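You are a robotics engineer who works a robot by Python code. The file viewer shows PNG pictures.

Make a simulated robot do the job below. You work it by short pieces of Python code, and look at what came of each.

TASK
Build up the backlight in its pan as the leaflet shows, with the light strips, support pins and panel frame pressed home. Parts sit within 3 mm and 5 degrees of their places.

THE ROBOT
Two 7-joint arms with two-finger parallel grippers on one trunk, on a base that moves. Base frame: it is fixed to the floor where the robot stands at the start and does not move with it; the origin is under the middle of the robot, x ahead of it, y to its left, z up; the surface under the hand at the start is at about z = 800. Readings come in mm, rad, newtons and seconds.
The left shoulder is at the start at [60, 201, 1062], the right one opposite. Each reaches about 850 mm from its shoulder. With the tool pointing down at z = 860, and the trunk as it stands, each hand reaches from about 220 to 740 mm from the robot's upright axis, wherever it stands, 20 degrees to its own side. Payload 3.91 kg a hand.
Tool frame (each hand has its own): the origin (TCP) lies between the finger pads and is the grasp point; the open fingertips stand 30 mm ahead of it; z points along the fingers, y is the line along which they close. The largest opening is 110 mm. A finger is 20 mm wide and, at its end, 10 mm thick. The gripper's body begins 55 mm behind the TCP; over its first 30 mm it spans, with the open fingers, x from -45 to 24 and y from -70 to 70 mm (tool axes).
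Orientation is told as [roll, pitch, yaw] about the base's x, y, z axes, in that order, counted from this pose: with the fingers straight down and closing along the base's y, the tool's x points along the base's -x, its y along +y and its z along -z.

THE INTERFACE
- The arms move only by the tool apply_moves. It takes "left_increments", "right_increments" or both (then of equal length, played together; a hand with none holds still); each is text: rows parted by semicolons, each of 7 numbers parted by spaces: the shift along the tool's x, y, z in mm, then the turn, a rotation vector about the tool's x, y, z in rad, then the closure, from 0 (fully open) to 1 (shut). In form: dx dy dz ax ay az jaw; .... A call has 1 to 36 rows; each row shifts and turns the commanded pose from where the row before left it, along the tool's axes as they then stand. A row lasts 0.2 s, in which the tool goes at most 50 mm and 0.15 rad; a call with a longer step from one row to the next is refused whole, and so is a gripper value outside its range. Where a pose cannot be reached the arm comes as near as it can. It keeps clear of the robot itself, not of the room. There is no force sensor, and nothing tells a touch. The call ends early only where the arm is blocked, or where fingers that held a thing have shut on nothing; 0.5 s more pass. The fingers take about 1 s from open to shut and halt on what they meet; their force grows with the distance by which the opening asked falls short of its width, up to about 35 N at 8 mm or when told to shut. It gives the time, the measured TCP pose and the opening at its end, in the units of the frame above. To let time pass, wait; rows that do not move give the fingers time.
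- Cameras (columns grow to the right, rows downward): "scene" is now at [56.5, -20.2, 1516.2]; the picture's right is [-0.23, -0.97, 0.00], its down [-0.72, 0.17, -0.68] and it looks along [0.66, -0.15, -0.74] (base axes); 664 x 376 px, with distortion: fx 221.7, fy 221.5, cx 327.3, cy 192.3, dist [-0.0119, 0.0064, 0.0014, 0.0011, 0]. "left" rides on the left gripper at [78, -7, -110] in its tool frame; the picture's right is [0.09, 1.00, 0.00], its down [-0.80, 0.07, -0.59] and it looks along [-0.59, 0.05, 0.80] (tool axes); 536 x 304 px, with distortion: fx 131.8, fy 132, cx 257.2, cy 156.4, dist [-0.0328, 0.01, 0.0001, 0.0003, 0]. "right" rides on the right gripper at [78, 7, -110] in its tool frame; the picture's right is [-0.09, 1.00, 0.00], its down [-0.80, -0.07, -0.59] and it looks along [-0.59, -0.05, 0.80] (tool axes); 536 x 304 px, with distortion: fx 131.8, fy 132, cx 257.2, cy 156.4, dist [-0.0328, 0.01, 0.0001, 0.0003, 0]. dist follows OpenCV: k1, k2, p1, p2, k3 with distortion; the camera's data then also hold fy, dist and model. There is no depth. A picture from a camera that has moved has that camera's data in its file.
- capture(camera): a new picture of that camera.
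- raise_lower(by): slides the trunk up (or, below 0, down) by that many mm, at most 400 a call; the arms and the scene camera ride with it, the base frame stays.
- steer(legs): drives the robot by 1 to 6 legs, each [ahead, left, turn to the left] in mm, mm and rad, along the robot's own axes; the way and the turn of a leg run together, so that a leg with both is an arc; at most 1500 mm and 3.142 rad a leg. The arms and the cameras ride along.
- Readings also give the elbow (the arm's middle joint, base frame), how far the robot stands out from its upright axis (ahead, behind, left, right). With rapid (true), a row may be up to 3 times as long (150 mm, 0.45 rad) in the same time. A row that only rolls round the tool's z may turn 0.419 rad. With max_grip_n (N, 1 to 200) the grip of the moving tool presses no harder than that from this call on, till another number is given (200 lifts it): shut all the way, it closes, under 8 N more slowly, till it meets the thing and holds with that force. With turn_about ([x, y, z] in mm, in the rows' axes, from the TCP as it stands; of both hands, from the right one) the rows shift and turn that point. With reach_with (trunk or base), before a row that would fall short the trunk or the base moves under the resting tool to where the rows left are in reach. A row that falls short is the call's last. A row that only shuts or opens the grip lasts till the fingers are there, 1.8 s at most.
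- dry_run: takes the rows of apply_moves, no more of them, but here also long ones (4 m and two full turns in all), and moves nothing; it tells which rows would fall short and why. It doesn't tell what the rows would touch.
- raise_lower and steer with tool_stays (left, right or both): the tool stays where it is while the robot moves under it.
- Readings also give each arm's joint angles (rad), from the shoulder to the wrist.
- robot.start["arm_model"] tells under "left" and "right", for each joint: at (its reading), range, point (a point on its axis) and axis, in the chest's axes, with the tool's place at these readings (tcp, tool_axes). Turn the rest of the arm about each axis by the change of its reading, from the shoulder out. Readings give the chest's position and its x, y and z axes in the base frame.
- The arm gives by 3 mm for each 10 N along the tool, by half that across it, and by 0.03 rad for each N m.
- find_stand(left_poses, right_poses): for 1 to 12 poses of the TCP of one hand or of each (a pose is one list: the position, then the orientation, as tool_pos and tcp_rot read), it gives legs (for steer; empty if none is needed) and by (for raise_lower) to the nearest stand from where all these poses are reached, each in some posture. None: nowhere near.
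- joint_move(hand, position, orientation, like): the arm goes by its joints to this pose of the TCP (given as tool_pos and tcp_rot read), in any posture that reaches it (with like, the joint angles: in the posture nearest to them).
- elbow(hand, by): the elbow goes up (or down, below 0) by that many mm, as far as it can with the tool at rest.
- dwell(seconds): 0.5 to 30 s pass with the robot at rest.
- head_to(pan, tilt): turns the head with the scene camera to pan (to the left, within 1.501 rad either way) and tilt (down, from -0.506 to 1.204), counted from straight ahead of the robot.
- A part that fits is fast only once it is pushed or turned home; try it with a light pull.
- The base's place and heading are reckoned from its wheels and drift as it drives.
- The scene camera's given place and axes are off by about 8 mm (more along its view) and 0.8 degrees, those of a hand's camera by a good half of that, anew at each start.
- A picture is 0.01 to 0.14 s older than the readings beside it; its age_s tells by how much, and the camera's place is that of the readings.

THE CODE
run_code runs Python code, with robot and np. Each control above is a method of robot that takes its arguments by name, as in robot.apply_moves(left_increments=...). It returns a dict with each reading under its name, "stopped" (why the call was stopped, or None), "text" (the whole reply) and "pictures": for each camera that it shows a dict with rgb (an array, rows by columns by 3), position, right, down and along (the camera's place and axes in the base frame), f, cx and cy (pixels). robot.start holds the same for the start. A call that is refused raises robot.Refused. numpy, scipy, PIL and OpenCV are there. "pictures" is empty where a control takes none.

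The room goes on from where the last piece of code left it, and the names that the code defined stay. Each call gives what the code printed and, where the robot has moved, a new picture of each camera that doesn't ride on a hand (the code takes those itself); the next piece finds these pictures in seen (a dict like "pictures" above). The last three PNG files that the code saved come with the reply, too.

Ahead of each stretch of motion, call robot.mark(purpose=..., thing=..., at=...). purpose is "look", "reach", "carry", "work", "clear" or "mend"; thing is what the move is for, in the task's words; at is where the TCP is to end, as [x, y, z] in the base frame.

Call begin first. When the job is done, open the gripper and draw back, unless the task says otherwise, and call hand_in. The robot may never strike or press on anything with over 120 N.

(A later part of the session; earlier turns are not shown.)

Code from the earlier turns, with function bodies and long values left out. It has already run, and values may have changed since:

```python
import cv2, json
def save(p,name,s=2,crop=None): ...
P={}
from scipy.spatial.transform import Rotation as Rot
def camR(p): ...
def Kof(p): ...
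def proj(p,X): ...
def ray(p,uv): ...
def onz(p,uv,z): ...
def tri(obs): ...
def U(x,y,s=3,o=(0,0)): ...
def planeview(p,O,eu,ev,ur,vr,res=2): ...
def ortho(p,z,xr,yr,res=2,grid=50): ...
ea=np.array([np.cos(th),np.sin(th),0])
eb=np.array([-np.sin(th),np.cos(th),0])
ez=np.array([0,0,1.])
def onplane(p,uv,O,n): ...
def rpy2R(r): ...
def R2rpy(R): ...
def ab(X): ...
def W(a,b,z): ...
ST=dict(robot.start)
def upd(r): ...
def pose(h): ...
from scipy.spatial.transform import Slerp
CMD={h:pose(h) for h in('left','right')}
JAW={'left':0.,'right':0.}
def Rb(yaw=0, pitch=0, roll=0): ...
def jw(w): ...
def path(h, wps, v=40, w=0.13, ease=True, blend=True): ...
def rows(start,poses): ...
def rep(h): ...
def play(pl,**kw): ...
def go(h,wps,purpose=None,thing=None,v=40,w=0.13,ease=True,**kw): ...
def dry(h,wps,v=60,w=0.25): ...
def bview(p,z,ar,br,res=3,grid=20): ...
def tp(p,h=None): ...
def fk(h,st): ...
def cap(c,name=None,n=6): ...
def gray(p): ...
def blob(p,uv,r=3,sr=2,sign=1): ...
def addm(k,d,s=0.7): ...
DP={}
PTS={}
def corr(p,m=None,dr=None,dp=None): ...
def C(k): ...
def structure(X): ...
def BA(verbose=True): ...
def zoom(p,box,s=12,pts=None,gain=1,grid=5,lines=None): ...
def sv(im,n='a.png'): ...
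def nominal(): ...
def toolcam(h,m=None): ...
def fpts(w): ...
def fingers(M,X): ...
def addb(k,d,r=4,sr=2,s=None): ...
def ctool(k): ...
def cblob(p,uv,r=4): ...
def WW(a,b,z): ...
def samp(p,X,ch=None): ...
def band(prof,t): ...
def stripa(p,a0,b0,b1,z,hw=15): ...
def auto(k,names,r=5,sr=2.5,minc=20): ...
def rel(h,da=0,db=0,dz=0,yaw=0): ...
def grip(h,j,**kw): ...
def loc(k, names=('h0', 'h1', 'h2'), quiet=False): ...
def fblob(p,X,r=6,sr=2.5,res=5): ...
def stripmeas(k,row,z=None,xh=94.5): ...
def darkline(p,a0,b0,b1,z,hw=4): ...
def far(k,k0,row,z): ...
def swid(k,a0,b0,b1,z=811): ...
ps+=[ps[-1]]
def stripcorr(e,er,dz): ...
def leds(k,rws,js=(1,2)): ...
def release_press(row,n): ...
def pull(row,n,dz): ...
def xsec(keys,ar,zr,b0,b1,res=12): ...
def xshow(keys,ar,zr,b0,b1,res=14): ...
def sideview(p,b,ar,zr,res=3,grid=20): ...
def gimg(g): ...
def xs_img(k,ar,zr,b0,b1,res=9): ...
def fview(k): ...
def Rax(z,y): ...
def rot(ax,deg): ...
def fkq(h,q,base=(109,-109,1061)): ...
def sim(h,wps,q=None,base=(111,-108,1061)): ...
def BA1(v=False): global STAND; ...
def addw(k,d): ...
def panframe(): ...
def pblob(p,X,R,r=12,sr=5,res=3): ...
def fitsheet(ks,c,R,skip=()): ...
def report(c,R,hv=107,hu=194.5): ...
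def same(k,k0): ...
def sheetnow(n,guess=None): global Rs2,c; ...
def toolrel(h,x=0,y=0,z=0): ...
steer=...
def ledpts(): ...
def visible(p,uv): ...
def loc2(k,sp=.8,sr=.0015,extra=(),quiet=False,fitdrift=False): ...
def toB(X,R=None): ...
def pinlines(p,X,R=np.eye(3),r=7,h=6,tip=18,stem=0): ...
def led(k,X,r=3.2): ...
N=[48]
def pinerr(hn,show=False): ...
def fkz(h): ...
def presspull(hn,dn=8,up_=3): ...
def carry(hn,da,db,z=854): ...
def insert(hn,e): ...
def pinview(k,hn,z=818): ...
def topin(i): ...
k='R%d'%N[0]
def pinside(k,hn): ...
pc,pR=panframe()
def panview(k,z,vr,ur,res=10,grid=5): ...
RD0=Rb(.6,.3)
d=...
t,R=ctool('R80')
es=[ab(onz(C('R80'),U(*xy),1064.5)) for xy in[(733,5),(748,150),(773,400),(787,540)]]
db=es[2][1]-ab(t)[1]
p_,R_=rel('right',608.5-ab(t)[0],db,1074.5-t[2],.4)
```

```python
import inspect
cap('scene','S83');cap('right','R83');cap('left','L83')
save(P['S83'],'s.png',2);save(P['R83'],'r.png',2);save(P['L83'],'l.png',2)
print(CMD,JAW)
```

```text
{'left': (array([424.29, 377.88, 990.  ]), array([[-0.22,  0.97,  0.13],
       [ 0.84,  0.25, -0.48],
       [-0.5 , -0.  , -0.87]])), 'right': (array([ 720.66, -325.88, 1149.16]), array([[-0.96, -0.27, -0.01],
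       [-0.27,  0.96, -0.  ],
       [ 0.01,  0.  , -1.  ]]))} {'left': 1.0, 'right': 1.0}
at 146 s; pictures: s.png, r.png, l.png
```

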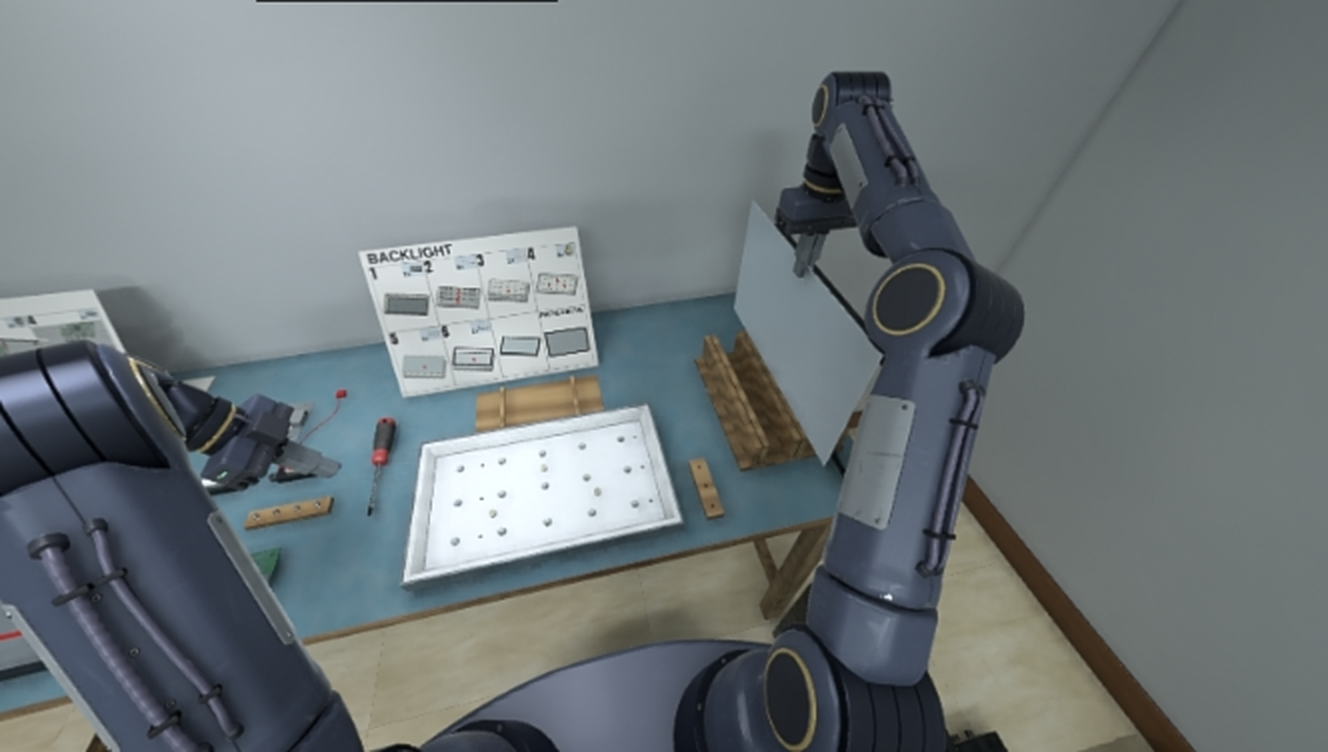

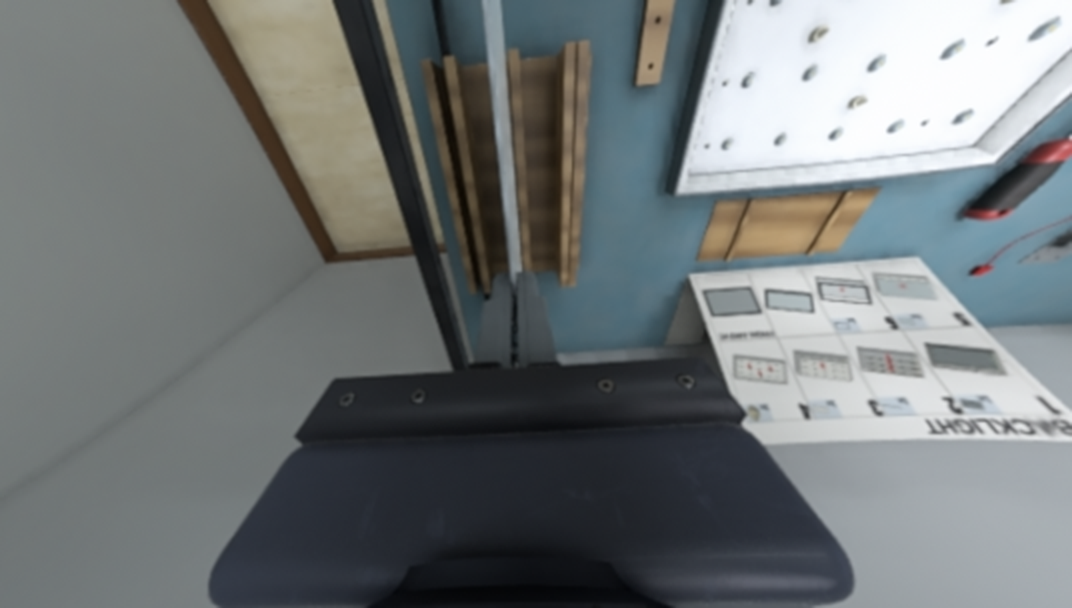

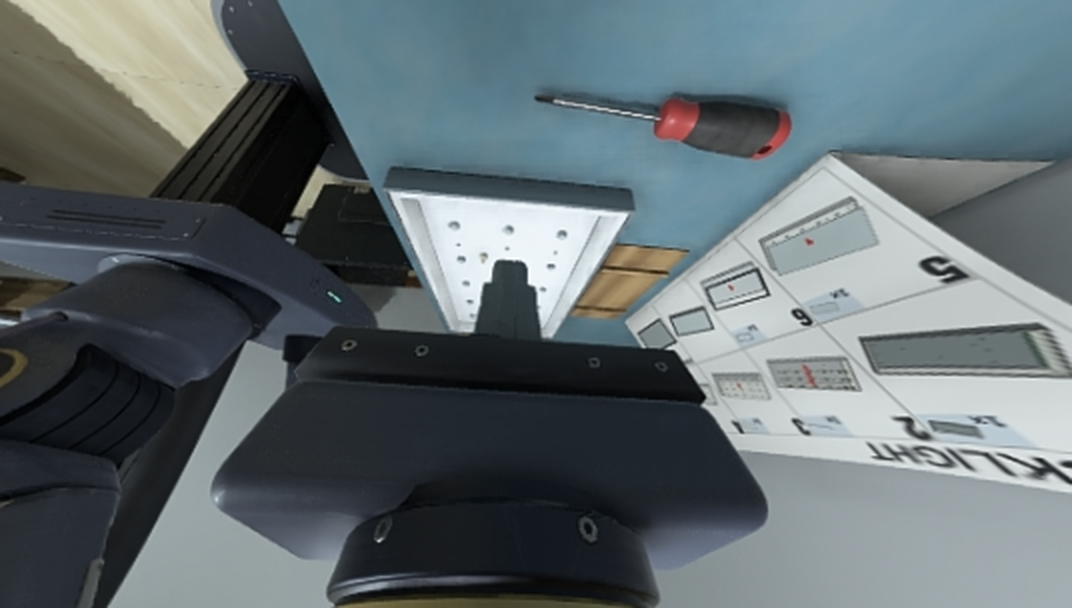

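```python
print({k:v for k,v in ST.items() if k not in('text','arm_model','pictures')})
sim('left',[(CMD['left'][0],CMD['left'][1],(-171,-111.5,1061))],base=(24,-111.5,1061))
print(ab(C('L83')['position']),ab(C('S83')['position']))
pc,pR=panframe();print(ab(pc),pR)
im=zoom(P['L83'],(370,85,460,150),10);sv(im,'a.png')
im=zoom(P['L83'],(310,120,400,185),10);sv(im,'b.png')
```

```text
{'stopped': None, 'time': 145.7, 'left_tool_pos': [428.2, 376.2, 985.1], 'left_tcp_rot': [-0.003, -0.526, -1.32], 'left_width': 0.0, 'left_joint angles': [-0.035, 0.691, -0.848, 1.344, 0.632, 1.466, -2.417], 'left_elbow': [247.7, 247.0, 1308.0], 'right_tool_pos': [714.4, -330.9, 1152.1], 'right_tcp_rot': [-0.001, -0.001, 0.262], 'right_width': 1.3, 'right_joint angles': [0.216, 0.723, 0.209, 0.559, -0.504, 1.813, -0.197], 'right_elbow': [407.8, -351.4, 1283.2], 'trunk travel left (down, up)': [-505.0, 85.0], 'robot x, y, heading': [51.8, -101.6, 0.26], 'stands out': [624.0, 287.0, 530.0, 449.0], 'chest position': [57.4, -98.1, 1060.6], 'chest axes': [[0.9662, 0.2577, -0.0026], [-0.2577, 0.9662, 0.0001], [0.0025, 0.0005, 1.0]], 'head pan, tilt': [-0.23, 0.824], "left joints allow a turn about the tool's z of": [0.698, -5.76], 'stopped in row 2 (left hand)': 'the held thing left the tool; the commanded pose is now the measured one', "right joints allow a turn about the tool's z of": [3.316, -2.793]}
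left [-0.13  0.84 -0.97  1.31  0.8   1.53 -2.47] margin 0.48 elbow [ 189.43  235.24 1090.96] wrist [ 472.34  346.15 1161.58] err 41.9
[ 500.58  383.11 1048.95] [  68.92 -138.52 1519.66]
[502.39 -37.2  808.68] [[ 0.97 -0.26  0.  ]
 [ 0.26  0.97  0.  ]
 [-0.    0.    1.  ]]
at 146 s; pictures: a.png, b.png
```

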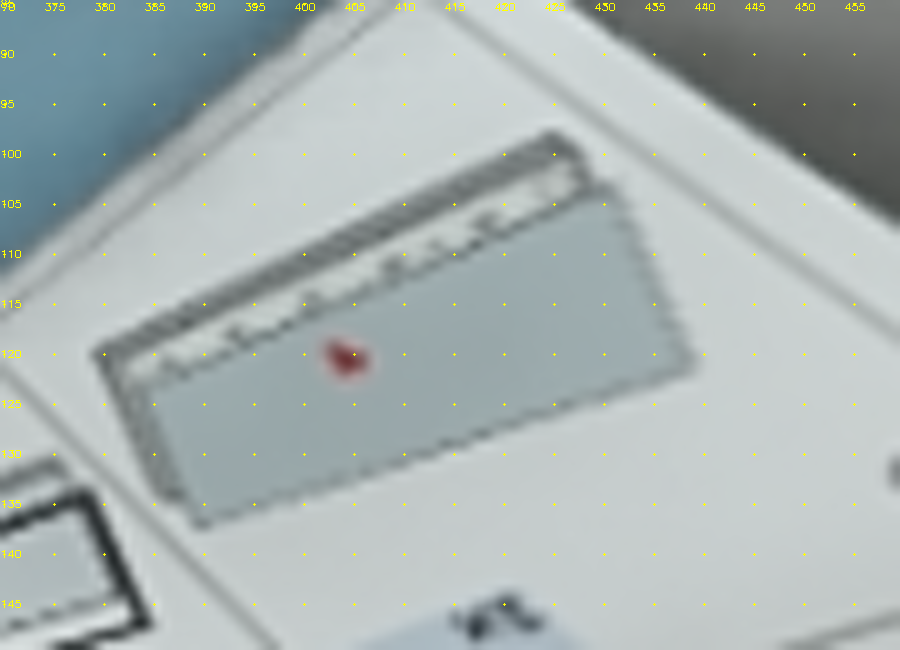

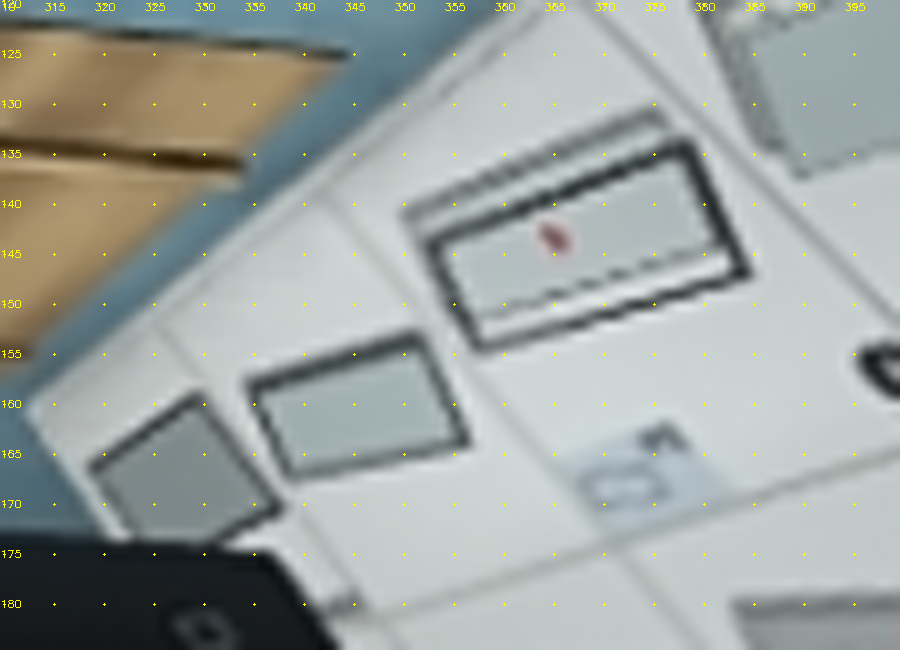

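```python
for h in('left','right'):
    pts,ax,R=fkq(h,ST[h+'_joint angles'],(24,-111.5,1061));print([ab(p) for p in pts],ab(ST[h+'_tool_pos']),ab(ST[h+'_elbow']))
print(robot.start['arm_model']['left'])
dry('left',[(CMD['left'][0]+W(195,0,0),None)])
print(ab(CMD['left'][0]))
```

```text
[array([ 81.06,  35.61, 910.1 ]), array([  80.3 ,   90.81, 1061.3 ]), array([ 144.5 ,  116.17, 1135.47]), array([ 294.33,  175.41, 1308.81]), array([ 360.19,  234.3 , 1262.45]), array([ 500.15,  359.55, 1163.71]), array([ 500.16,  324.23, 1103.27]), array([500.19, 256.15, 986.7 ])] [510.98 252.55 985.1 ] [ 303.19  174.47 1308.  ]
[array([  84.13, -256.88,  910.2 ]), array([  84.51, -311.98, 1061.4 ]), array([ 150.39, -350.86, 1127.95]), array([ 303.95, -441.5 , 1283.35]), array([ 399.13, -459.57, 1307.65]), array([ 601.27, -497.91, 1359.28]), array([ 601.54, -497.95, 1289.28]), array([ 601.99, -498.13, 1154.28])] [ 604.41 -504.53 1152.1 ] [ 302.96 -444.97 1283.2 ]
{'at': [-0.43843, 0.37018, 0.01902, 1.56556, -0.32655, 1.37549, 0.54751], 'range': [[-2.25147, 2.25147], [-1.46608, 2.05949], [-2.56563, 2.56563], [0.03491, 2.6529], [-2.86234, 2.86234], [-2.00713, 2.00713], [-3.00197, 3.00197]], 'point': [[58.6, 146.5, -150.9], [58.4, 201.7, 0.3], [91.5, 219.5, 94.4], [168.7, 261.1, 314.2], [252.3, 210.1, 295.1], [430.1, 101.7, 254.3], [430.2, 101.7, 184.3]], 'axis': [[-0.0014, 0.3432, 0.9393], [0.425, 0.8504, -0.3101], [-0.3261, -0.1757, -0.9289], [0.4409, 0.8409, -0.3139], [-0.8379, 0.511, 0.1919], [0.5208, 0.8537, 0.001], [-0.0024, 0.0003, 1.0]], 'slides': [False, False, False, False, False, False, False], 'tcp': [430.6, 101.6, 49.3], 'tool_axes': [[-1.0, 0.0004, -0.0024], [0.0004, 1.0, -0.0003], [0.0024, -0.0003, -1.0]]}
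4 left hand would fall short: row 4 (row 4: joint 4 at its end (1 is at the shoulder); short by 34.0 mm and 0.0 rad; no clear posture reaches the last pose from here; it does with the base 100.0 mm ahead and 0.0 to the left; it does with the tool turned by [0.436, -0.227, 0.192] rad about the base axes; with reach_with the robot looks for a place from which the rows are in reach)
[507.63 255.19 990.  ]
at 146 s; pictures: scene
```

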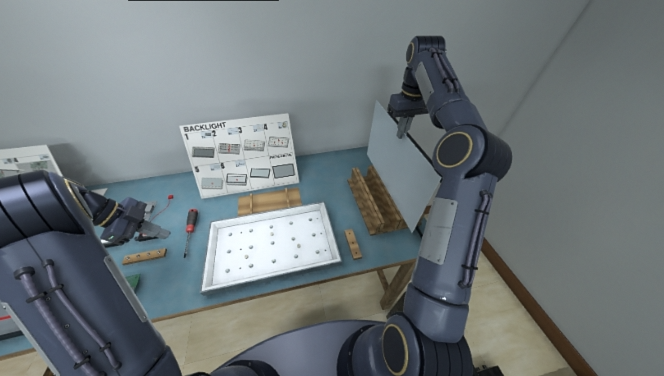

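```python
steer([[-195,0,0]],'carry','diffuser plate','right')
cap('scene','S84');cap('right','R84');cap('left','L84')
RP=rot(eb,5)@Rax(ea,ez)
print(ab(CMD['right'][0]))
dry('right',[(W(365,-40,890),RP),(W(376,-40,868),RP)])
save(P['S84'],'s.png',2);save(P['R84'],'r.png',2);save(P['L84'],'l.png',2)
```

```text
left abz [319.51 250.85 984.7 ] err [-1.54 -0.4  -5.3 ] rot err deg [-0.14  0.15 -0.14] w 0.0 q [-0.035, 0.689, -0.848, 1.344, 0.632, 1.466, -2.417] chest [-127.8, -150.7, 1060.4] t 147.6 stopped None
right abz [ 415.45 -503.48 1153.6 ] err [-9.74  1.76  4.44] rot err deg [-0.05 -0.47 -0.39] w 1.3 q [0.215, 0.723, 0.209, 0.562, -0.503, 1.81, -0.195] chest [-127.8, -150.7, 1060.4] t 147.6 stopped None
[-162.84 -115.49    0.  ] 0.26 None
[ 425.18 -505.25 1149.16]
10 every row is in reach
at 148 s; pictures: scene, s.png, r.png, l.png
```

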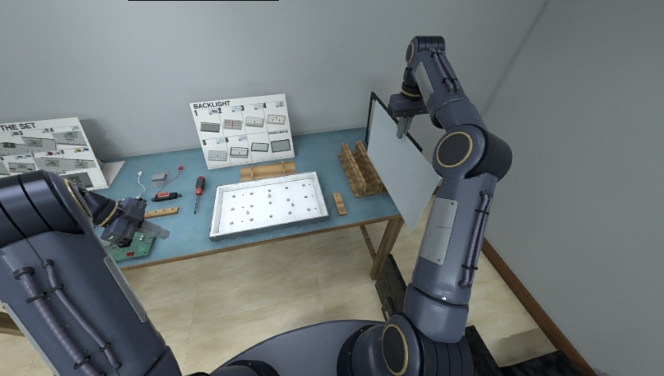

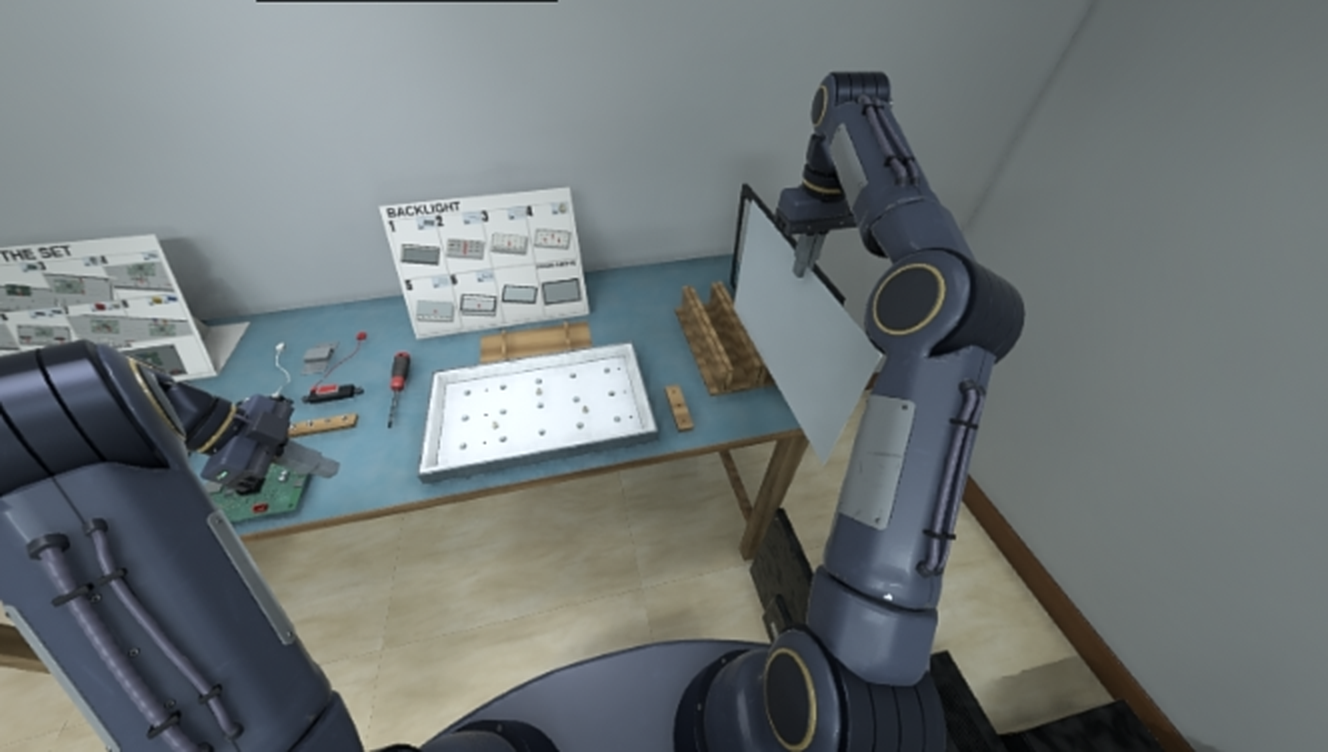

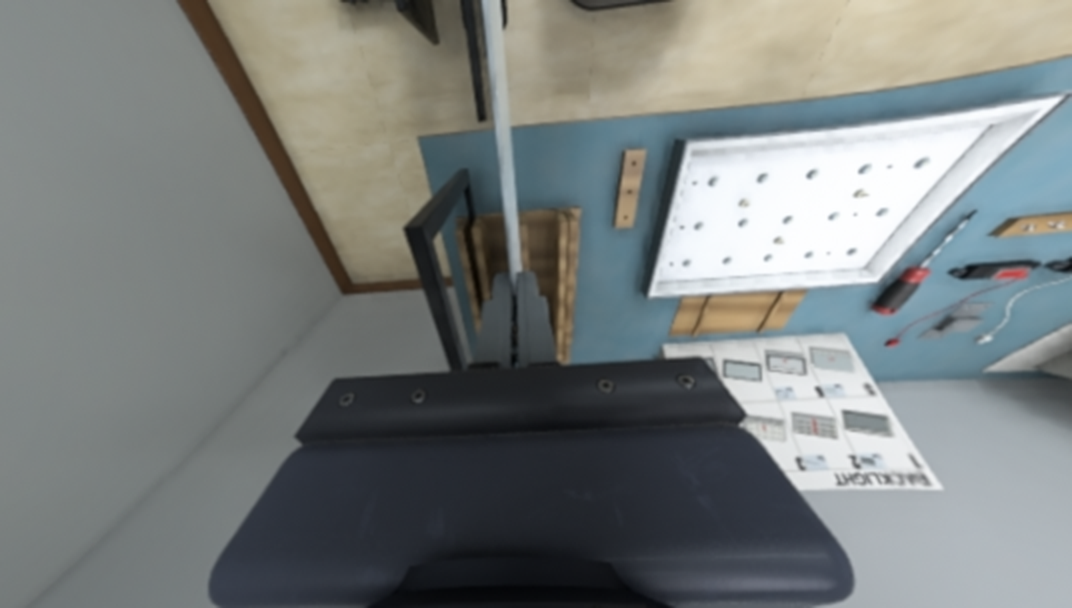

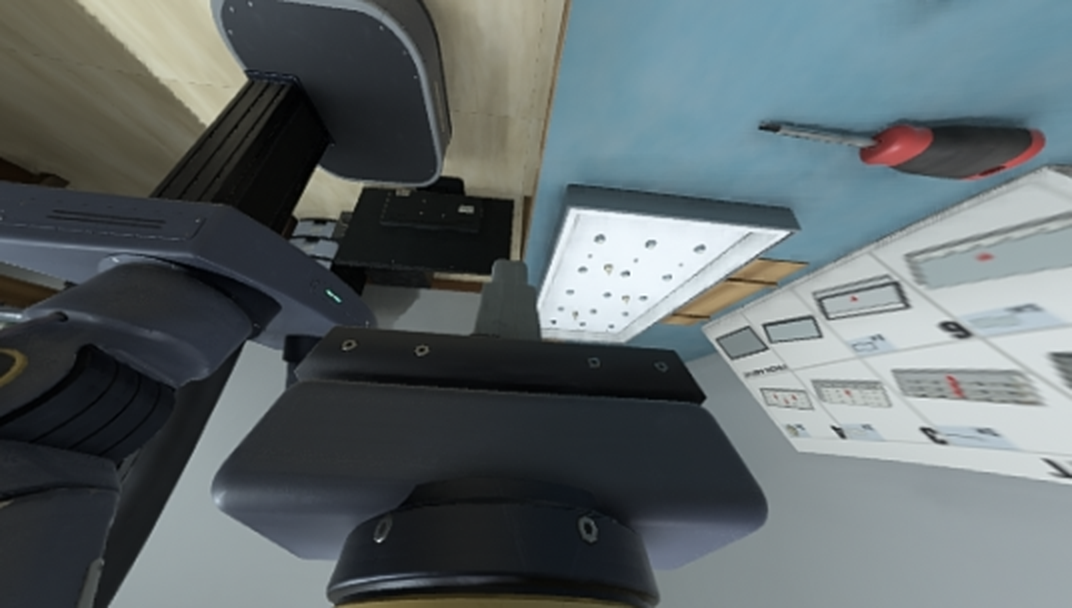

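```python
loc2('L84',sp=5,sr=.008);loc2('R84',sp=5,sr=.008)
def sweep(ps,loc):
    for p,R,j in ps:
        X=np.array([ab(p+R@np.array(l,float)) for l in loc]);print(np.round(ab(p)),' '.join(str(np.round(x).astype(int)) for x in X))
SH=[(212,0,10),(-216,0,10),(212,0,264),(-216,0,264)]
def slp(Ra,Rb_,t): return Slerp([0,1],Rot.from_matrix(np.array([Ra,Rb_])))(t).as_matrix()
Rc=CMD['right'][1]
wps=[(W(415,-420,1175),slp(Rc,RP,.18)),(W(385,-200,1100),slp(Rc,RP,.68)),(W(365,-60,950),RP),(W(360,-36,880),RP)]
ps=path('right',wps,40,.11);sweep(ps,SH)
dry('right',wps)
sim('right',wps,base=(-163,-115.5,1061))
dry('left',[(W(500,104,935),Rb(-90),0)])
```

```text
Traceback (most recent call last):
  File "code80", line 1, in <module>
    loc2('L84',sp=5,sr=.008);loc2('R84',sp=5,sr=.008)
    ~~~~^^^^^^^^^^^^^^^^^^^^
  File "code54", line 19, in loc2
    sol=least_squares(f,np.zeros(6),loss='soft_l1',f_scale=1.5,x_scale=[1,1,1,.002,.002,.002]);DP[k]=sol.x
  File "code54", line 18, in <lambda>
    f=lambda x:np.r_[((proj(corr(P[k],None,dr,x),Xs)-uv)/s).ravel(),x/np.array([sp,sp,.8,.0015,.0015,sr])]
                       ~~~~^^^^^^^^^^^^^^^^^^^^^^^^^
  File "code2", line 15, in proj
    return np.stack([p['f']*xd+p['cx'],p['fy']*yd+p['cy']],-1).reshape(sh+(2,))
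           ~~~~~~~~~~~~~~~~~~~~~~~~~~~~~~~~~~~~~~~~~~~~~~~~~~~~~~~~~~~^^^^^^^^^
ValueError: cannot reshape array of size 0 into shape (2,)
at 148 s; pictures: none, as the robot has not moved
```

```python
DP.pop('L84',None)
def sweep(ps,loc):
    for p,R,j in ps:
        X=np.array([ab(p+R@np.array(l,float)) for l in loc]);print(np.round(ab(p)),' '.join(str(np.round(x).astype(int)) for x in X))
SH=[(212,0,10),(-216,0,10),(212,0,264),(-216,0,264)]
def slp(Ra,Rb_,t): return Slerp([0,1],Rot.from_matrix(np.array([Ra,Rb_])))(t).as_matrix()
Rc=CMD['right'][1]
wps=[(W(415,-420,1175),slp(Rc,RP,.18)),(W(385,-200,1100),slp(Rc,RP,.68)),(W(365,-60,950),RP),(W(360,-36,880),RP)]
ps=path('right',wps,40,.11);sweep(ps,SH)
dry('right',wps)
sim('right',wps,base=(-163,-115.5,1061))
dry('left',[(W(500,104,935),Rb(-90),0)])
```

```text
[ 424. -493. 1153.] [ 212 -487 1138] [ 640 -498 1148] [ 218 -480  884] [ 646 -490  894]
[ 421. -468. 1160.] [ 211 -447 1133] [ 636 -487 1168] [ 234 -426  881] [ 659 -466  916]
[ 418. -443. 1168.] [ 212 -407 1130] [ 630 -477 1187] [ 252 -372  882] [ 670 -443  938]
[ 415. -419. 1175.] [ 215 -366 1127] [ 623 -468 1203] [ 271 -320  884] [ 680 -422  960]
[ 412. -396. 1167.] [ 219 -327 1111] [ 614 -461 1204] [ 293 -271  875] [ 689 -404  968]
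[ 409. -373. 1159.] [ 224 -288 1097] [ 604 -453 1204] [ 316 -223  869] [ 696 -388  977]
[ 405. -349. 1151.] [ 231 -249 1084] [ 592 -446 1202] [ 341 -178  866] [ 702 -374  985]
[ 402. -326. 1143.] [ 239 -211 1072] [ 579 -438 1199] [ 367 -135  866] [ 707 -361  994]
[ 399. -303. 1135.] [ 248 -173 1062] [ 564 -430 1194] [393 -94 869] [ 709 -350 1002]
[ 396. -280. 1127.] [ 258 -136 1054] [ 549 -421 1188] [420 -56 875] [ 710 -340 1009]
[ 393. -257. 1120.] [ 270 -100 1047] [ 532 -411 1180] [447 -21 883] [ 709 -331 1016]
[ 390. -234. 1112.] [ 282  -65 1042] [ 515 -400 1171] [473  11 894] [ 707 -323 1023]
[ 387. -211. 1104.] [ 294  -32 1039] [ 497 -388 1160] [499  41 907] [ 702 -316 1028]
[ 383. -188. 1087.] [ 307    1 1029] [ 479 -376 1138] [523  66 914] [ 696 -310 1024]
[ 380. -165. 1063.] [ 319   31 1011] [ 460 -361 1108] [547  89 914] [ 687 -304 1010]
[ 377. -143. 1038.] [332  61 996] [ 441 -346 1075] [568 108 915] [ 677 -298  995]
[ 374. -120. 1014.] [345  88 981] [ 422 -328 1042] [588 124 918] [ 665 -292  978]
[370. -97. 989.] [357 114 968] [ 404 -310 1007] [605 137 921] [ 652 -286  960]
[367. -74. 965.] [368 138 956] [ 386 -289  971] [620 147 925] [ 637 -280  940]
[364. -55. 935.] [374 157 934] [ 374 -271  934] [627 157 912] [ 627 -271  912]
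[361. -42. 898.] [371 170 898] [ 371 -258  898] [624 170 875] [ 624 -258  875]
[360. -36. 880.] [370 176 879] [ 370 -252  879] [623 176 857] [ 623 -252  857]
11 every row is in reach
right [ 0.21  0.52  0.28  0.92 -0.31  1.5   0.2 ] margin 0.51 elbow [  61.49 -448.17 1325.65] wrist [ 369.98 -457.   1371.54] err 0.0
right [-0.97  0.42 -0.81  2.   -0.48 -0.16  1.64] margin 0.65 elbow [ -25.08 -314.78 1390.32] wrist [ 214.81 -255.96 1199.68] err 0.0
right [-1.35  1.46 -0.82  1.9   0.97 -0.81  1.75] margin 0.60 elbow [ -33.43  -19.82 1208.72] wrist [160.78 -60.06 967.85] err 0.0
right [-1.33  1.65 -0.73  1.76  1.12 -0.87  1.73] margin 0.41 elbow [ -24.42    0.65 1149.91] wrist [155.78 -36.06 897.85] err 0.0
4 every row is in reach
at 148 s; pictures: scene
```

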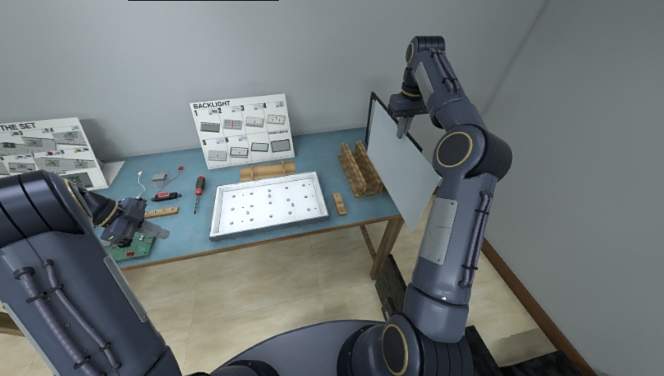

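```python
wps[1]=(W(385,-200,1115),wps[1][1])
ps=path('right',wps,38,.10)
pl=path('left',[(W(500,104,945),Rb(-90),0.)],40,.12)
pl=[(CMD['left'][0],CMD['left'][1],JAW['left'])]*(len(ps)-4)+pl
robot.mark(purpose='carry',thing='diffuser plate',at=[float(x) for x in ps[-1][0]])
r=play({'right':ps,'left':pl})
cap('scene','S85');cap('right','R85');cap('left','L85')
save(P['S85'],'s.png',2);save(P['R85'],'r.png',2);save(P['L85'],'l.png',3)
```

```text
right abz [360.72 -69.43 965.2 ] err [  0.72 -33.43  85.2 ] rot err deg [-1.62  1.5   1.18] w 1.3 q [-1.475, 1.529, -0.983, 1.97, 0.836, -0.66, 1.958] chest [-127.3, -148.8, 1061.0] t 154.0 stopped None
left abz [325.81 245.75 982.7 ] err [-174.19  141.75   37.7 ] rot err deg [-29.34   0.09  -0.55] w 10.1 q [-0.056, 0.698, -0.846, 1.342, 0.628, 1.447, -2.396] chest [-127.3, -148.8, 1061.0] t 154.0 stopped None
at 154 s; pictures: scene, s.png, r.png, l.png
```

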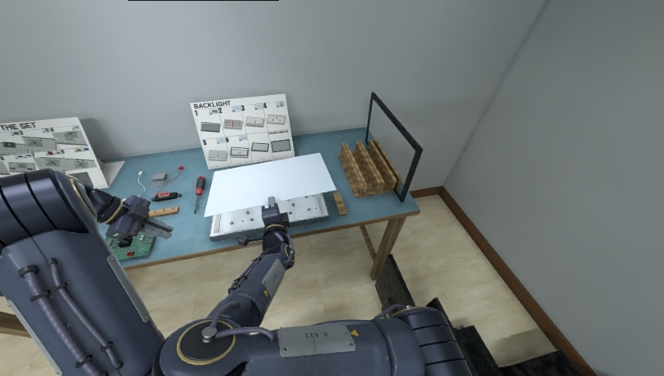

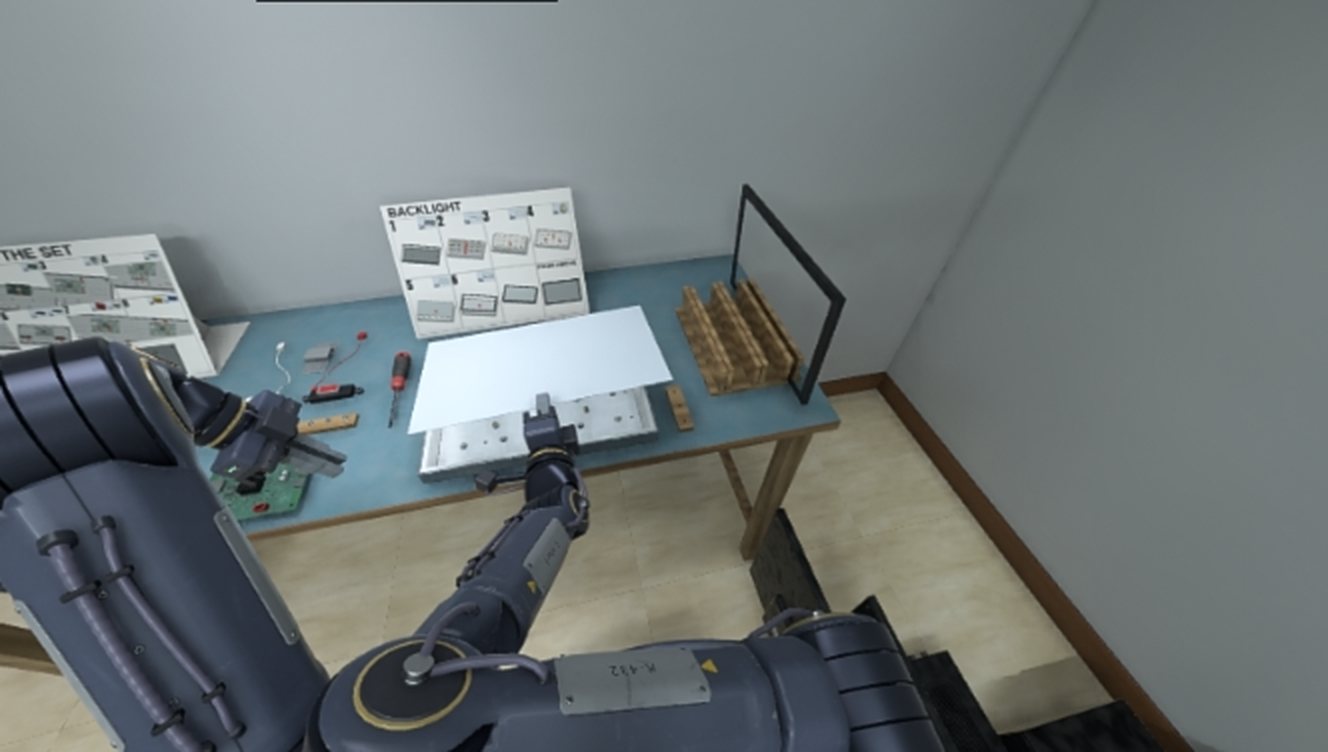

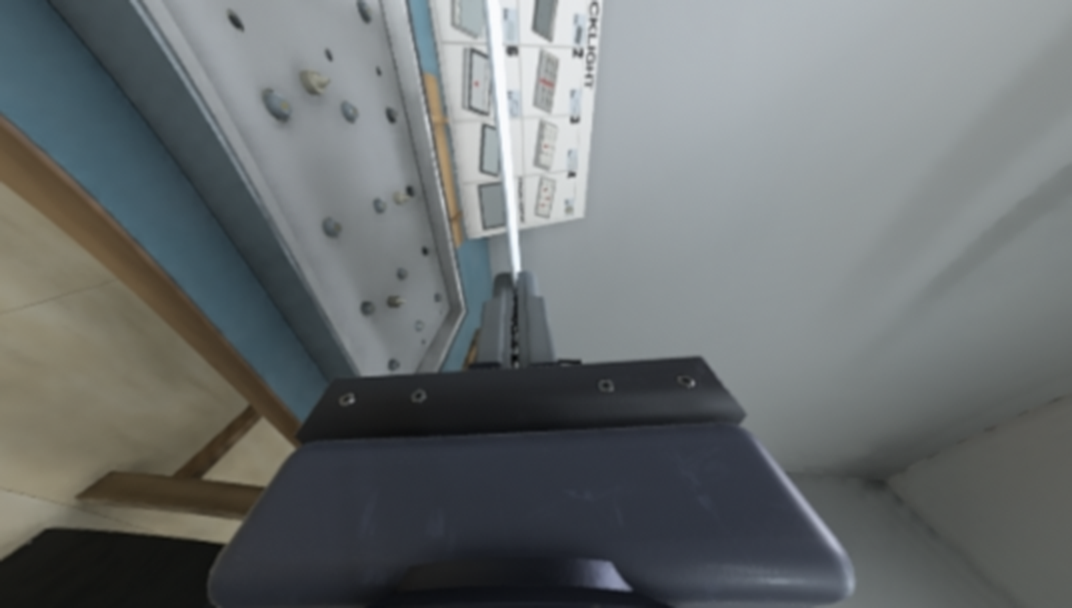

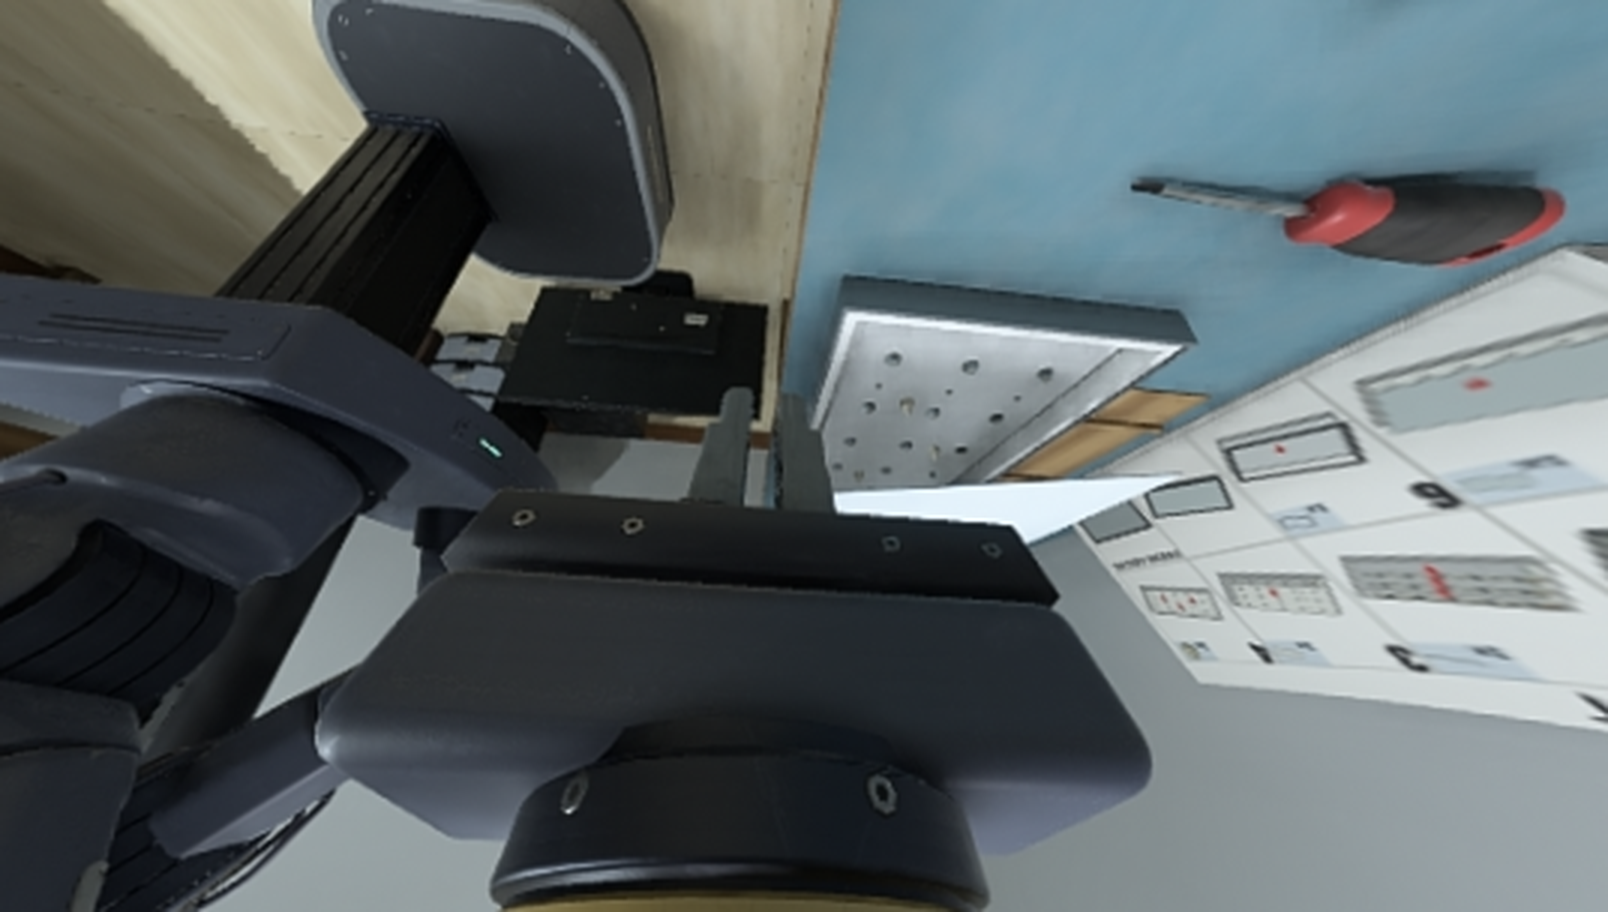

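```python
print(r['text'])
for i,(a_,b_) in enumerate(zip(ps,pl)): print(i+1,ab(a_[0]),ab(b_[0]),b_[2])
for k in P:
    s=P[k]['st']
    if k.startswith('S') and abs(ab(s['right_tool_pos'])[0]-370)<40: print(k,ab(s['right_tool_pos']),s['right_joint angles'],ab(s['right_elbow']),ab(s['chest position']))
```

```text
time: 154.0
left_tool_pos: [251.1, 321.7, 982.7]
left_tcp_rot: [0.001, -0.512, -1.319]
left_width: 10.1
left_joint angles: [-0.056, 0.698, -0.846, 1.342, 0.628, 1.447, -2.396]
left_elbow: [65.4, 190.8, 1309.0]
left hand out of reach, approached as far as the arm can: row 21 (row 21: the arm would meet the other arm; short by 11.0 mm and 0.017 rad)
right_tool_pos: [366.4, 26.3, 965.2]
right_tcp_rot: [1.457, -0.028, -1.288]
right_width: 1.3
right_joint angles: [-1.475, 1.529, -0.983, 1.97, 0.836, -0.66, 1.958]
right_elbow: [-66.0, -20.6, 1189.4]
left joints allow a turn about the tool's z of: [0.698, -5.585]
right joints allow a turn about the tool's z of: [3.316, 0.0]
trunk travel left (down, up): [-505.0, 85.0]
robot x, y, heading: [-127.2, -153.6, 0.26]
stands out: [556.0, 287.0, 522.0, 287.0]
chest position: [-127.3, -148.8, 1061.0]
chest axes: [[0.9656, 0.2599, -0.0019], [-0.2599, 0.9656, -0.0014], [0.0015, 0.0019, 1.0]]
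head pan, tilt: [-0.23, 0.824]
1 [ 423.84 -493.97 1152.58] [321.05 251.25 990.  ] 1.0
2 [ 421.14 -471.42 1159.41] [321.05 251.25 990.  ] 1.0
3 [ 418.45 -448.88 1166.25] [321.05 251.25 990.  ] 1.0
4 [ 415.76 -426.33 1173.08] [321.05 251.25 990.  ] 1.0
5 [ 412.94 -404.93 1170.89] [321.05 251.25 990.  ] 1.0
6 [ 410.09 -383.98 1165.18] [321.05 251.25 990.  ] 1.0
7 [ 407.23 -363.03 1159.46] [321.05 251.25 990.  ] 1.0
8 [ 404.37 -342.08 1153.75] [321.05 251.25 990.  ] 1.0
9 [ 401.52 -321.13 1148.04] [321.05 251.25 990.  ] 1.0
10 [ 398.66 -300.18 1142.32] [321.05 251.25 990.  ] 1.0
11 [ 395.8  -279.24 1136.61] [321.05 251.25 990.  ] 1.0
12 [ 392.95 -258.29 1130.9 ] [321.05 251.25 990.  ] 1.0
13 [ 390.09 -237.34 1125.18] [321.05 251.25 990.  ] 1.0
14 [ 387.23 -216.39 1119.47] [321.05 251.25 990.  ] 1.0
15 [ 384.35 -195.47 1109.66] [321.05 251.25 990.  ] 1.0
16 [ 381.38 -174.64 1085.11] [321.05 251.25 990.  ] 1.0
17 [ 378.4  -153.81 1060.56] [321.05 251.25 990.  ] 1.0
18 [ 375.43 -132.98 1036.01] [321.05 251.25 990.  ] 1.0
19 [ 372.45 -112.15 1011.46] [321.05 251.25 990.  ] 1.0
20 [369.47 -91.32 986.91] [321.05 251.25 990.  ] 1.0
21 [366.5  -70.49 962.36] [335.96 238.98 986.25] 0.9166666666666666
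22 [363.76 -54.03 932.59] [365.79 214.44 978.75] 0.75
23 [361.25 -42.01 897.53] [395.61 189.9  971.25] 0.5833333333333333
24 [360. -36. 880.] [425.44 165.35 963.75] 0.41666666666666663
S85 [360.72 -69.43 965.2 ] [-1.475, 1.529, -0.983, 1.97, 0.836, -0.66, 1.958] [ -69.08   -2.82 1189.4 ] [-161.47 -110.78 1061.  ]
at 154 s; pictures: none, as the robot has not moved
```

```python
CMD['right']=(ps[20][0],ps[20][1]);JAW['left']=pl[20][2]
CMD['left']=(pose('left')[0]+W(1,0,5),pose('left')[1])
def swivel(h,q,p,Rt,base,n=14,step=.15):
    rg=np.array(robot.start['arm_model'][h]['range']);out=[]
    def ik(q):
        for it in range(30):
            pts,ax,R=fkq(h,q,base);J=np.vstack([np.cross(ax,pts[-1]-pts[:7]).T/300,ax.T]);e=np.r_[(p-pts[-1])/300,Rot.from_matrix(Rt@R.T).as_rotvec()]
            q=q+np.clip(J.T@np.linalg.solve(J@J.T+1e-4*np.eye(6),e),-.2,.2)
        return q,J,pts
    q0,J,pts=ik(np.array(q))
    for sg in(1,-1):
        q=q0.copy();_,J,pts=ik(q);nv=np.linalg.svd(J)[2][-1]*sg
        for i in range(n):
            m=np.min(np.minimum(q-rg[:,0],rg[:,1]-q));print(sg,q,'margin %.2f'%m,'elbow',np.round(ab(pts[3])))
            if m<0:break
            q,J,pts=ik(q+nv*step);v=np.linalg.svd(J)[2][-1];nv=v*np.sign(v@nv)
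swivel('right',ST['right_joint angles'],W(365,-36,855),RP,(-162,-111,1061),16,.25)
for k in P:
    s=P[k]['st']
    if 'right_tool_pos' in s and P[k]['stand']==2: print(k,ab(s['right_tool_pos']),s['right_joint angles'],ab(s['right_elbow']),ab(s['chest position']),ab(s['left_tool_pos']))
dry('right',[(W(362,-36,880),RP),(W(368,-36,850),RP)])
```

```text
1 [-1.41  1.83 -0.85  1.72  1.19 -0.73  1.85] margin 0.23 elbow [ -54.   22. 1091.]
1 [-1.51  1.94 -0.96  1.72  1.24 -0.58  1.94] margin 0.12 elbow [ -85.   26. 1055.]
1 [-1.59  2.06 -1.05  1.72  1.28 -0.44  2.03] margin 0.00 elbow [-110.   23. 1015.]
1 [-1.66  2.18 -1.14  1.72  1.29 -0.3   2.15] margin -0.12 elbow [-130.   14.  975.]
-1 [-1.41  1.83 -0.85  1.72  1.19 -0.73  1.85] margin 0.23 elbow [ -54.   22. 1091.]
-1 [-1.31  1.73 -0.74  1.72  1.13 -0.87  1.77] margin 0.33 elbow [ -20.   11. 1122.]
-1 [-1.21  1.64 -0.62  1.72  1.07 -1.    1.68] margin 0.42 elbow [  15.   -6. 1147.]
-1 [-1.09  1.57 -0.5   1.72  0.99 -1.12  1.6 ] margin 0.49 elbow [  51.  -28. 1165.]
-1 [-0.97  1.51 -0.37  1.72  0.91 -1.24  1.51] margin 0.55 elbow [  86.  -54. 1175.]
-1 [-0.85  1.48 -0.23  1.72  0.83 -1.35  1.41] margin 0.58 elbow [ 119.  -83. 1178.]
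-1 [-0.72  1.45 -0.1   1.72  0.74 -1.45  1.32] margin 0.56 elbow [ 148. -114. 1175.]
-1 [-0.59  1.45  0.03  1.72  0.64 -1.53  1.21] margin 0.47 elbow [ 174. -146. 1165.]
-1 [-0.47  1.46  0.16  1.72  0.53 -1.61  1.1 ] margin 0.40 elbow [ 196. -178. 1148.]
-1 [-0.35  1.49  0.29  1.72  0.42 -1.67  0.98] margin 0.34 elbow [ 214. -209. 1127.]
-1 [-0.24  1.53  0.42  1.72  0.3  -1.72  0.86] margin 0.29 elbow [ 226. -239. 1101.]
-1 [-0.13  1.59  0.53  1.72  0.18 -1.75  0.72] margin 0.26 elbow [ 233. -266. 1071.]
-1 [-0.02  1.66  0.64  1.72  0.05 -1.76  0.59] margin 0.24 elbow [ 235. -290. 1038.]
-1 [ 0.07  1.74  0.75  1.72 -0.08 -1.76  0.45] margin 0.25 elbow [ 231. -311. 1002.]
-1 [ 0.16  1.83  0.85  1.72 -0.21 -1.74  0.32] margin 0.23 elbow [ 222. -328.  964.]
-1 [ 0.24  1.92  0.94  1.72 -0.34 -1.7   0.18] margin 0.13 elbow [ 207. -340.  926.]
L37 [ 320.78 -350.26 1163.9 ] [0.075, 0.211, 0.311, 1.478, -0.48, 1.29, 0.279] [ -39.8  -432.12 1371.  ] [-168.58 -112.19 1061.  ] [ 261.99    6.82 1177.8 ]
R37 [ 320.78 -350.26 1163.9 ] [0.075, 0.211, 0.311, 1.478, -0.48, 1.29, 0.279] [ -39.8  -432.12 1371.  ] [-168.58 -112.19 1061.  ] [ 261.99    6.82 1177.8 ]
S37 [ 320.78 -350.26 1163.9 ] [0.075, 0.211, 0.311, 1.478, -0.48, 1.29, 0.279] [ -39.8  -432.12 1371.  ] [-168.58 -112.19 1061.  ] [ 261.99    6.82 1177.8 ]
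L38 [ 485.71 -270.63  985.8 ] [-0.031, 0.869, 0.227, 1.098, -0.653, 1.049, 0.415] [ 150.06 -380.4  1271.9 ] [-168.27 -112.58 1061.2 ] [376.67 -38.5  885.5 ]
R38 [ 485.71 -270.63  985.8 ] [-0.031, 0.869, 0.227, 1.098, -0.653, 1.049, 0.415] [ 150.06 -380.4  1271.9 ] [-168.27 -112.58 1061.2 ] [376.67 -38.5  885.5 ]
S38 [ 485.71 -270.63  985.8 ] [-0.031, 0.869, 0.227, 1.098, -0.653, 1.049, 0.415] [ 150.06 -380.4  1271.9 ] [-168.27 -112.58 1061.2 ] [376.67 -38.5  885.5 ]
L39 [ 485.83 -270.56  985.9 ] [-0.031, 0.869, 0.227, 1.098, -0.653, 1.049, 0.415] [ 150.06 -380.4  1271.9 ] [-168.18 -112.61 1061.2 ] [380.24 -45.67 861.6 ]
R39 [ 485.83 -270.56  985.9 ] [-0.031, 0.869, 0.227, 1.098, -0.653, 1.049, 0.415] [ 150.06 -380.4  1271.9 ] [-168.18 -112.61 1061.2 ] [380.24 -45.67 861.6 ]
S39 [ 485.83 -270.56  985.9 ] [-0.031, 0.869, 0.227, 1.098, -0.653, 1.049, 0.415] [ 150.06 -380.4  1271.9 ] [-168.18 -112.61 1061.2 ] [380.24 -45.67 861.6 ]
L40 [ 485.66 -270.41  986.1 ] [-0.031, 0.871, 0.227, 1.098, -0.653, 1.051, 0.415] [ 150.06 -380.4  1271.9 ] [-168.49 -112.63 1061.2 ] [386.67 -44.08 854.5 ]
R40 [ 485.66 -270.41  986.1 ] [-0.031, 0.871, 0.227, 1.098, -0.653, 1.051, 0.415] [ 150.06 -380.4  1271.9 ] [-168.49 -112.63 1061.2 ] [386.67 -44.08 854.5 ]
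S40 [ 485.66 -270.41  986.1 ] [-0.031, 0.871, 0.227, 1.098, -0.653, 1.051, 0.415] [ 150.06 -380.4  1271.9 ] [-168.49 -112.63 1061.2 ] [386.67 -44.08 854.5 ]
L41 [ 486.05 -270.52  985.8 ] [-0.031, 0.871, 0.227, 1.096, -0.653, 1.051, 0.415] [ 146.78 -381.8  1270.5 ] [-168.18 -112.61 1061.2 ] [387.35 -45.4  854.2 ]
R41 [ 486.05 -270.52  985.8 ] [-0.031, 0.871, 0.227, 1.096, -0.653, 1.051, 0.415] [ 146.78 -381.8  1270.5 ] [-168.18 -112.61 1061.2 ] [387.35 -45.4  854.2 ]
S41 [ 486.05 -270.52  985.8 ] [-0.031, 0.871, 0.227, 1.096, -0.653, 1.051, 0.415] [ 146.78 -381.8  1270.5 ] [-168.18 -112.61 1061.2 ] [387.35 -45.4  854.2 ]
L42 [ 485.92 -270.59  985.8 ] [-0.031, 0.871, 0.227, 1.098, -0.653, 1.047, 0.417] [ 149.82 -381.68 1269.9 ] [-167.02 -111.78 1062.  ] [378.64 -43.9  853.7 ]
R42 [ 485.92 -270.59  985.8 ] [-0.031, 0.871, 0.227, 1.098, -0.653, 1.047, 0.417] [ 149.82 -381.68 1269.9 ] [-167.02 -111.78 1062.  ] [378.64 -43.9  853.7 ]
S42 [ 485.92 -270.59  985.8 ] [-0.031, 0.871, 0.227, 1.098, -0.653, 1.047, 0.417] [ 149.82 -381.68 1269.9 ] [-167.02 -111.78 1062.  ] [378.64 -43.9  853.7 ]
L43 [ 485.83 -270.56  985.9 ] [-0.031, 0.873, 0.227, 1.098, -0.653, 1.047, 0.417] [ 149.82 -381.68 1269.9 ] [-167.22 -111.73 1062.5 ] [334.04 -44.99 861.6 ]
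R43 [ 485.83 -270.56  985.9 ] [-0.031, 0.873, 0.227, 1.098, -0.653, 1.047, 0.417] [ 149.82 -381.68 1269.9 ] [-167.22 -111.73 1062.5 ] [334.04 -44.99 861.6 ]
S43 [ 485.83 -270.56  985.9 ] [-0.031, 0.873, 0.227, 1.098, -0.653, 1.047, 0.417] [ 149.82 -381.68 1269.9 ] [-167.22 -111.73 1062.5 ] [334.04 -44.99 861.6 ]
2 every row is in reach
at 154 s; pictures: scene
```

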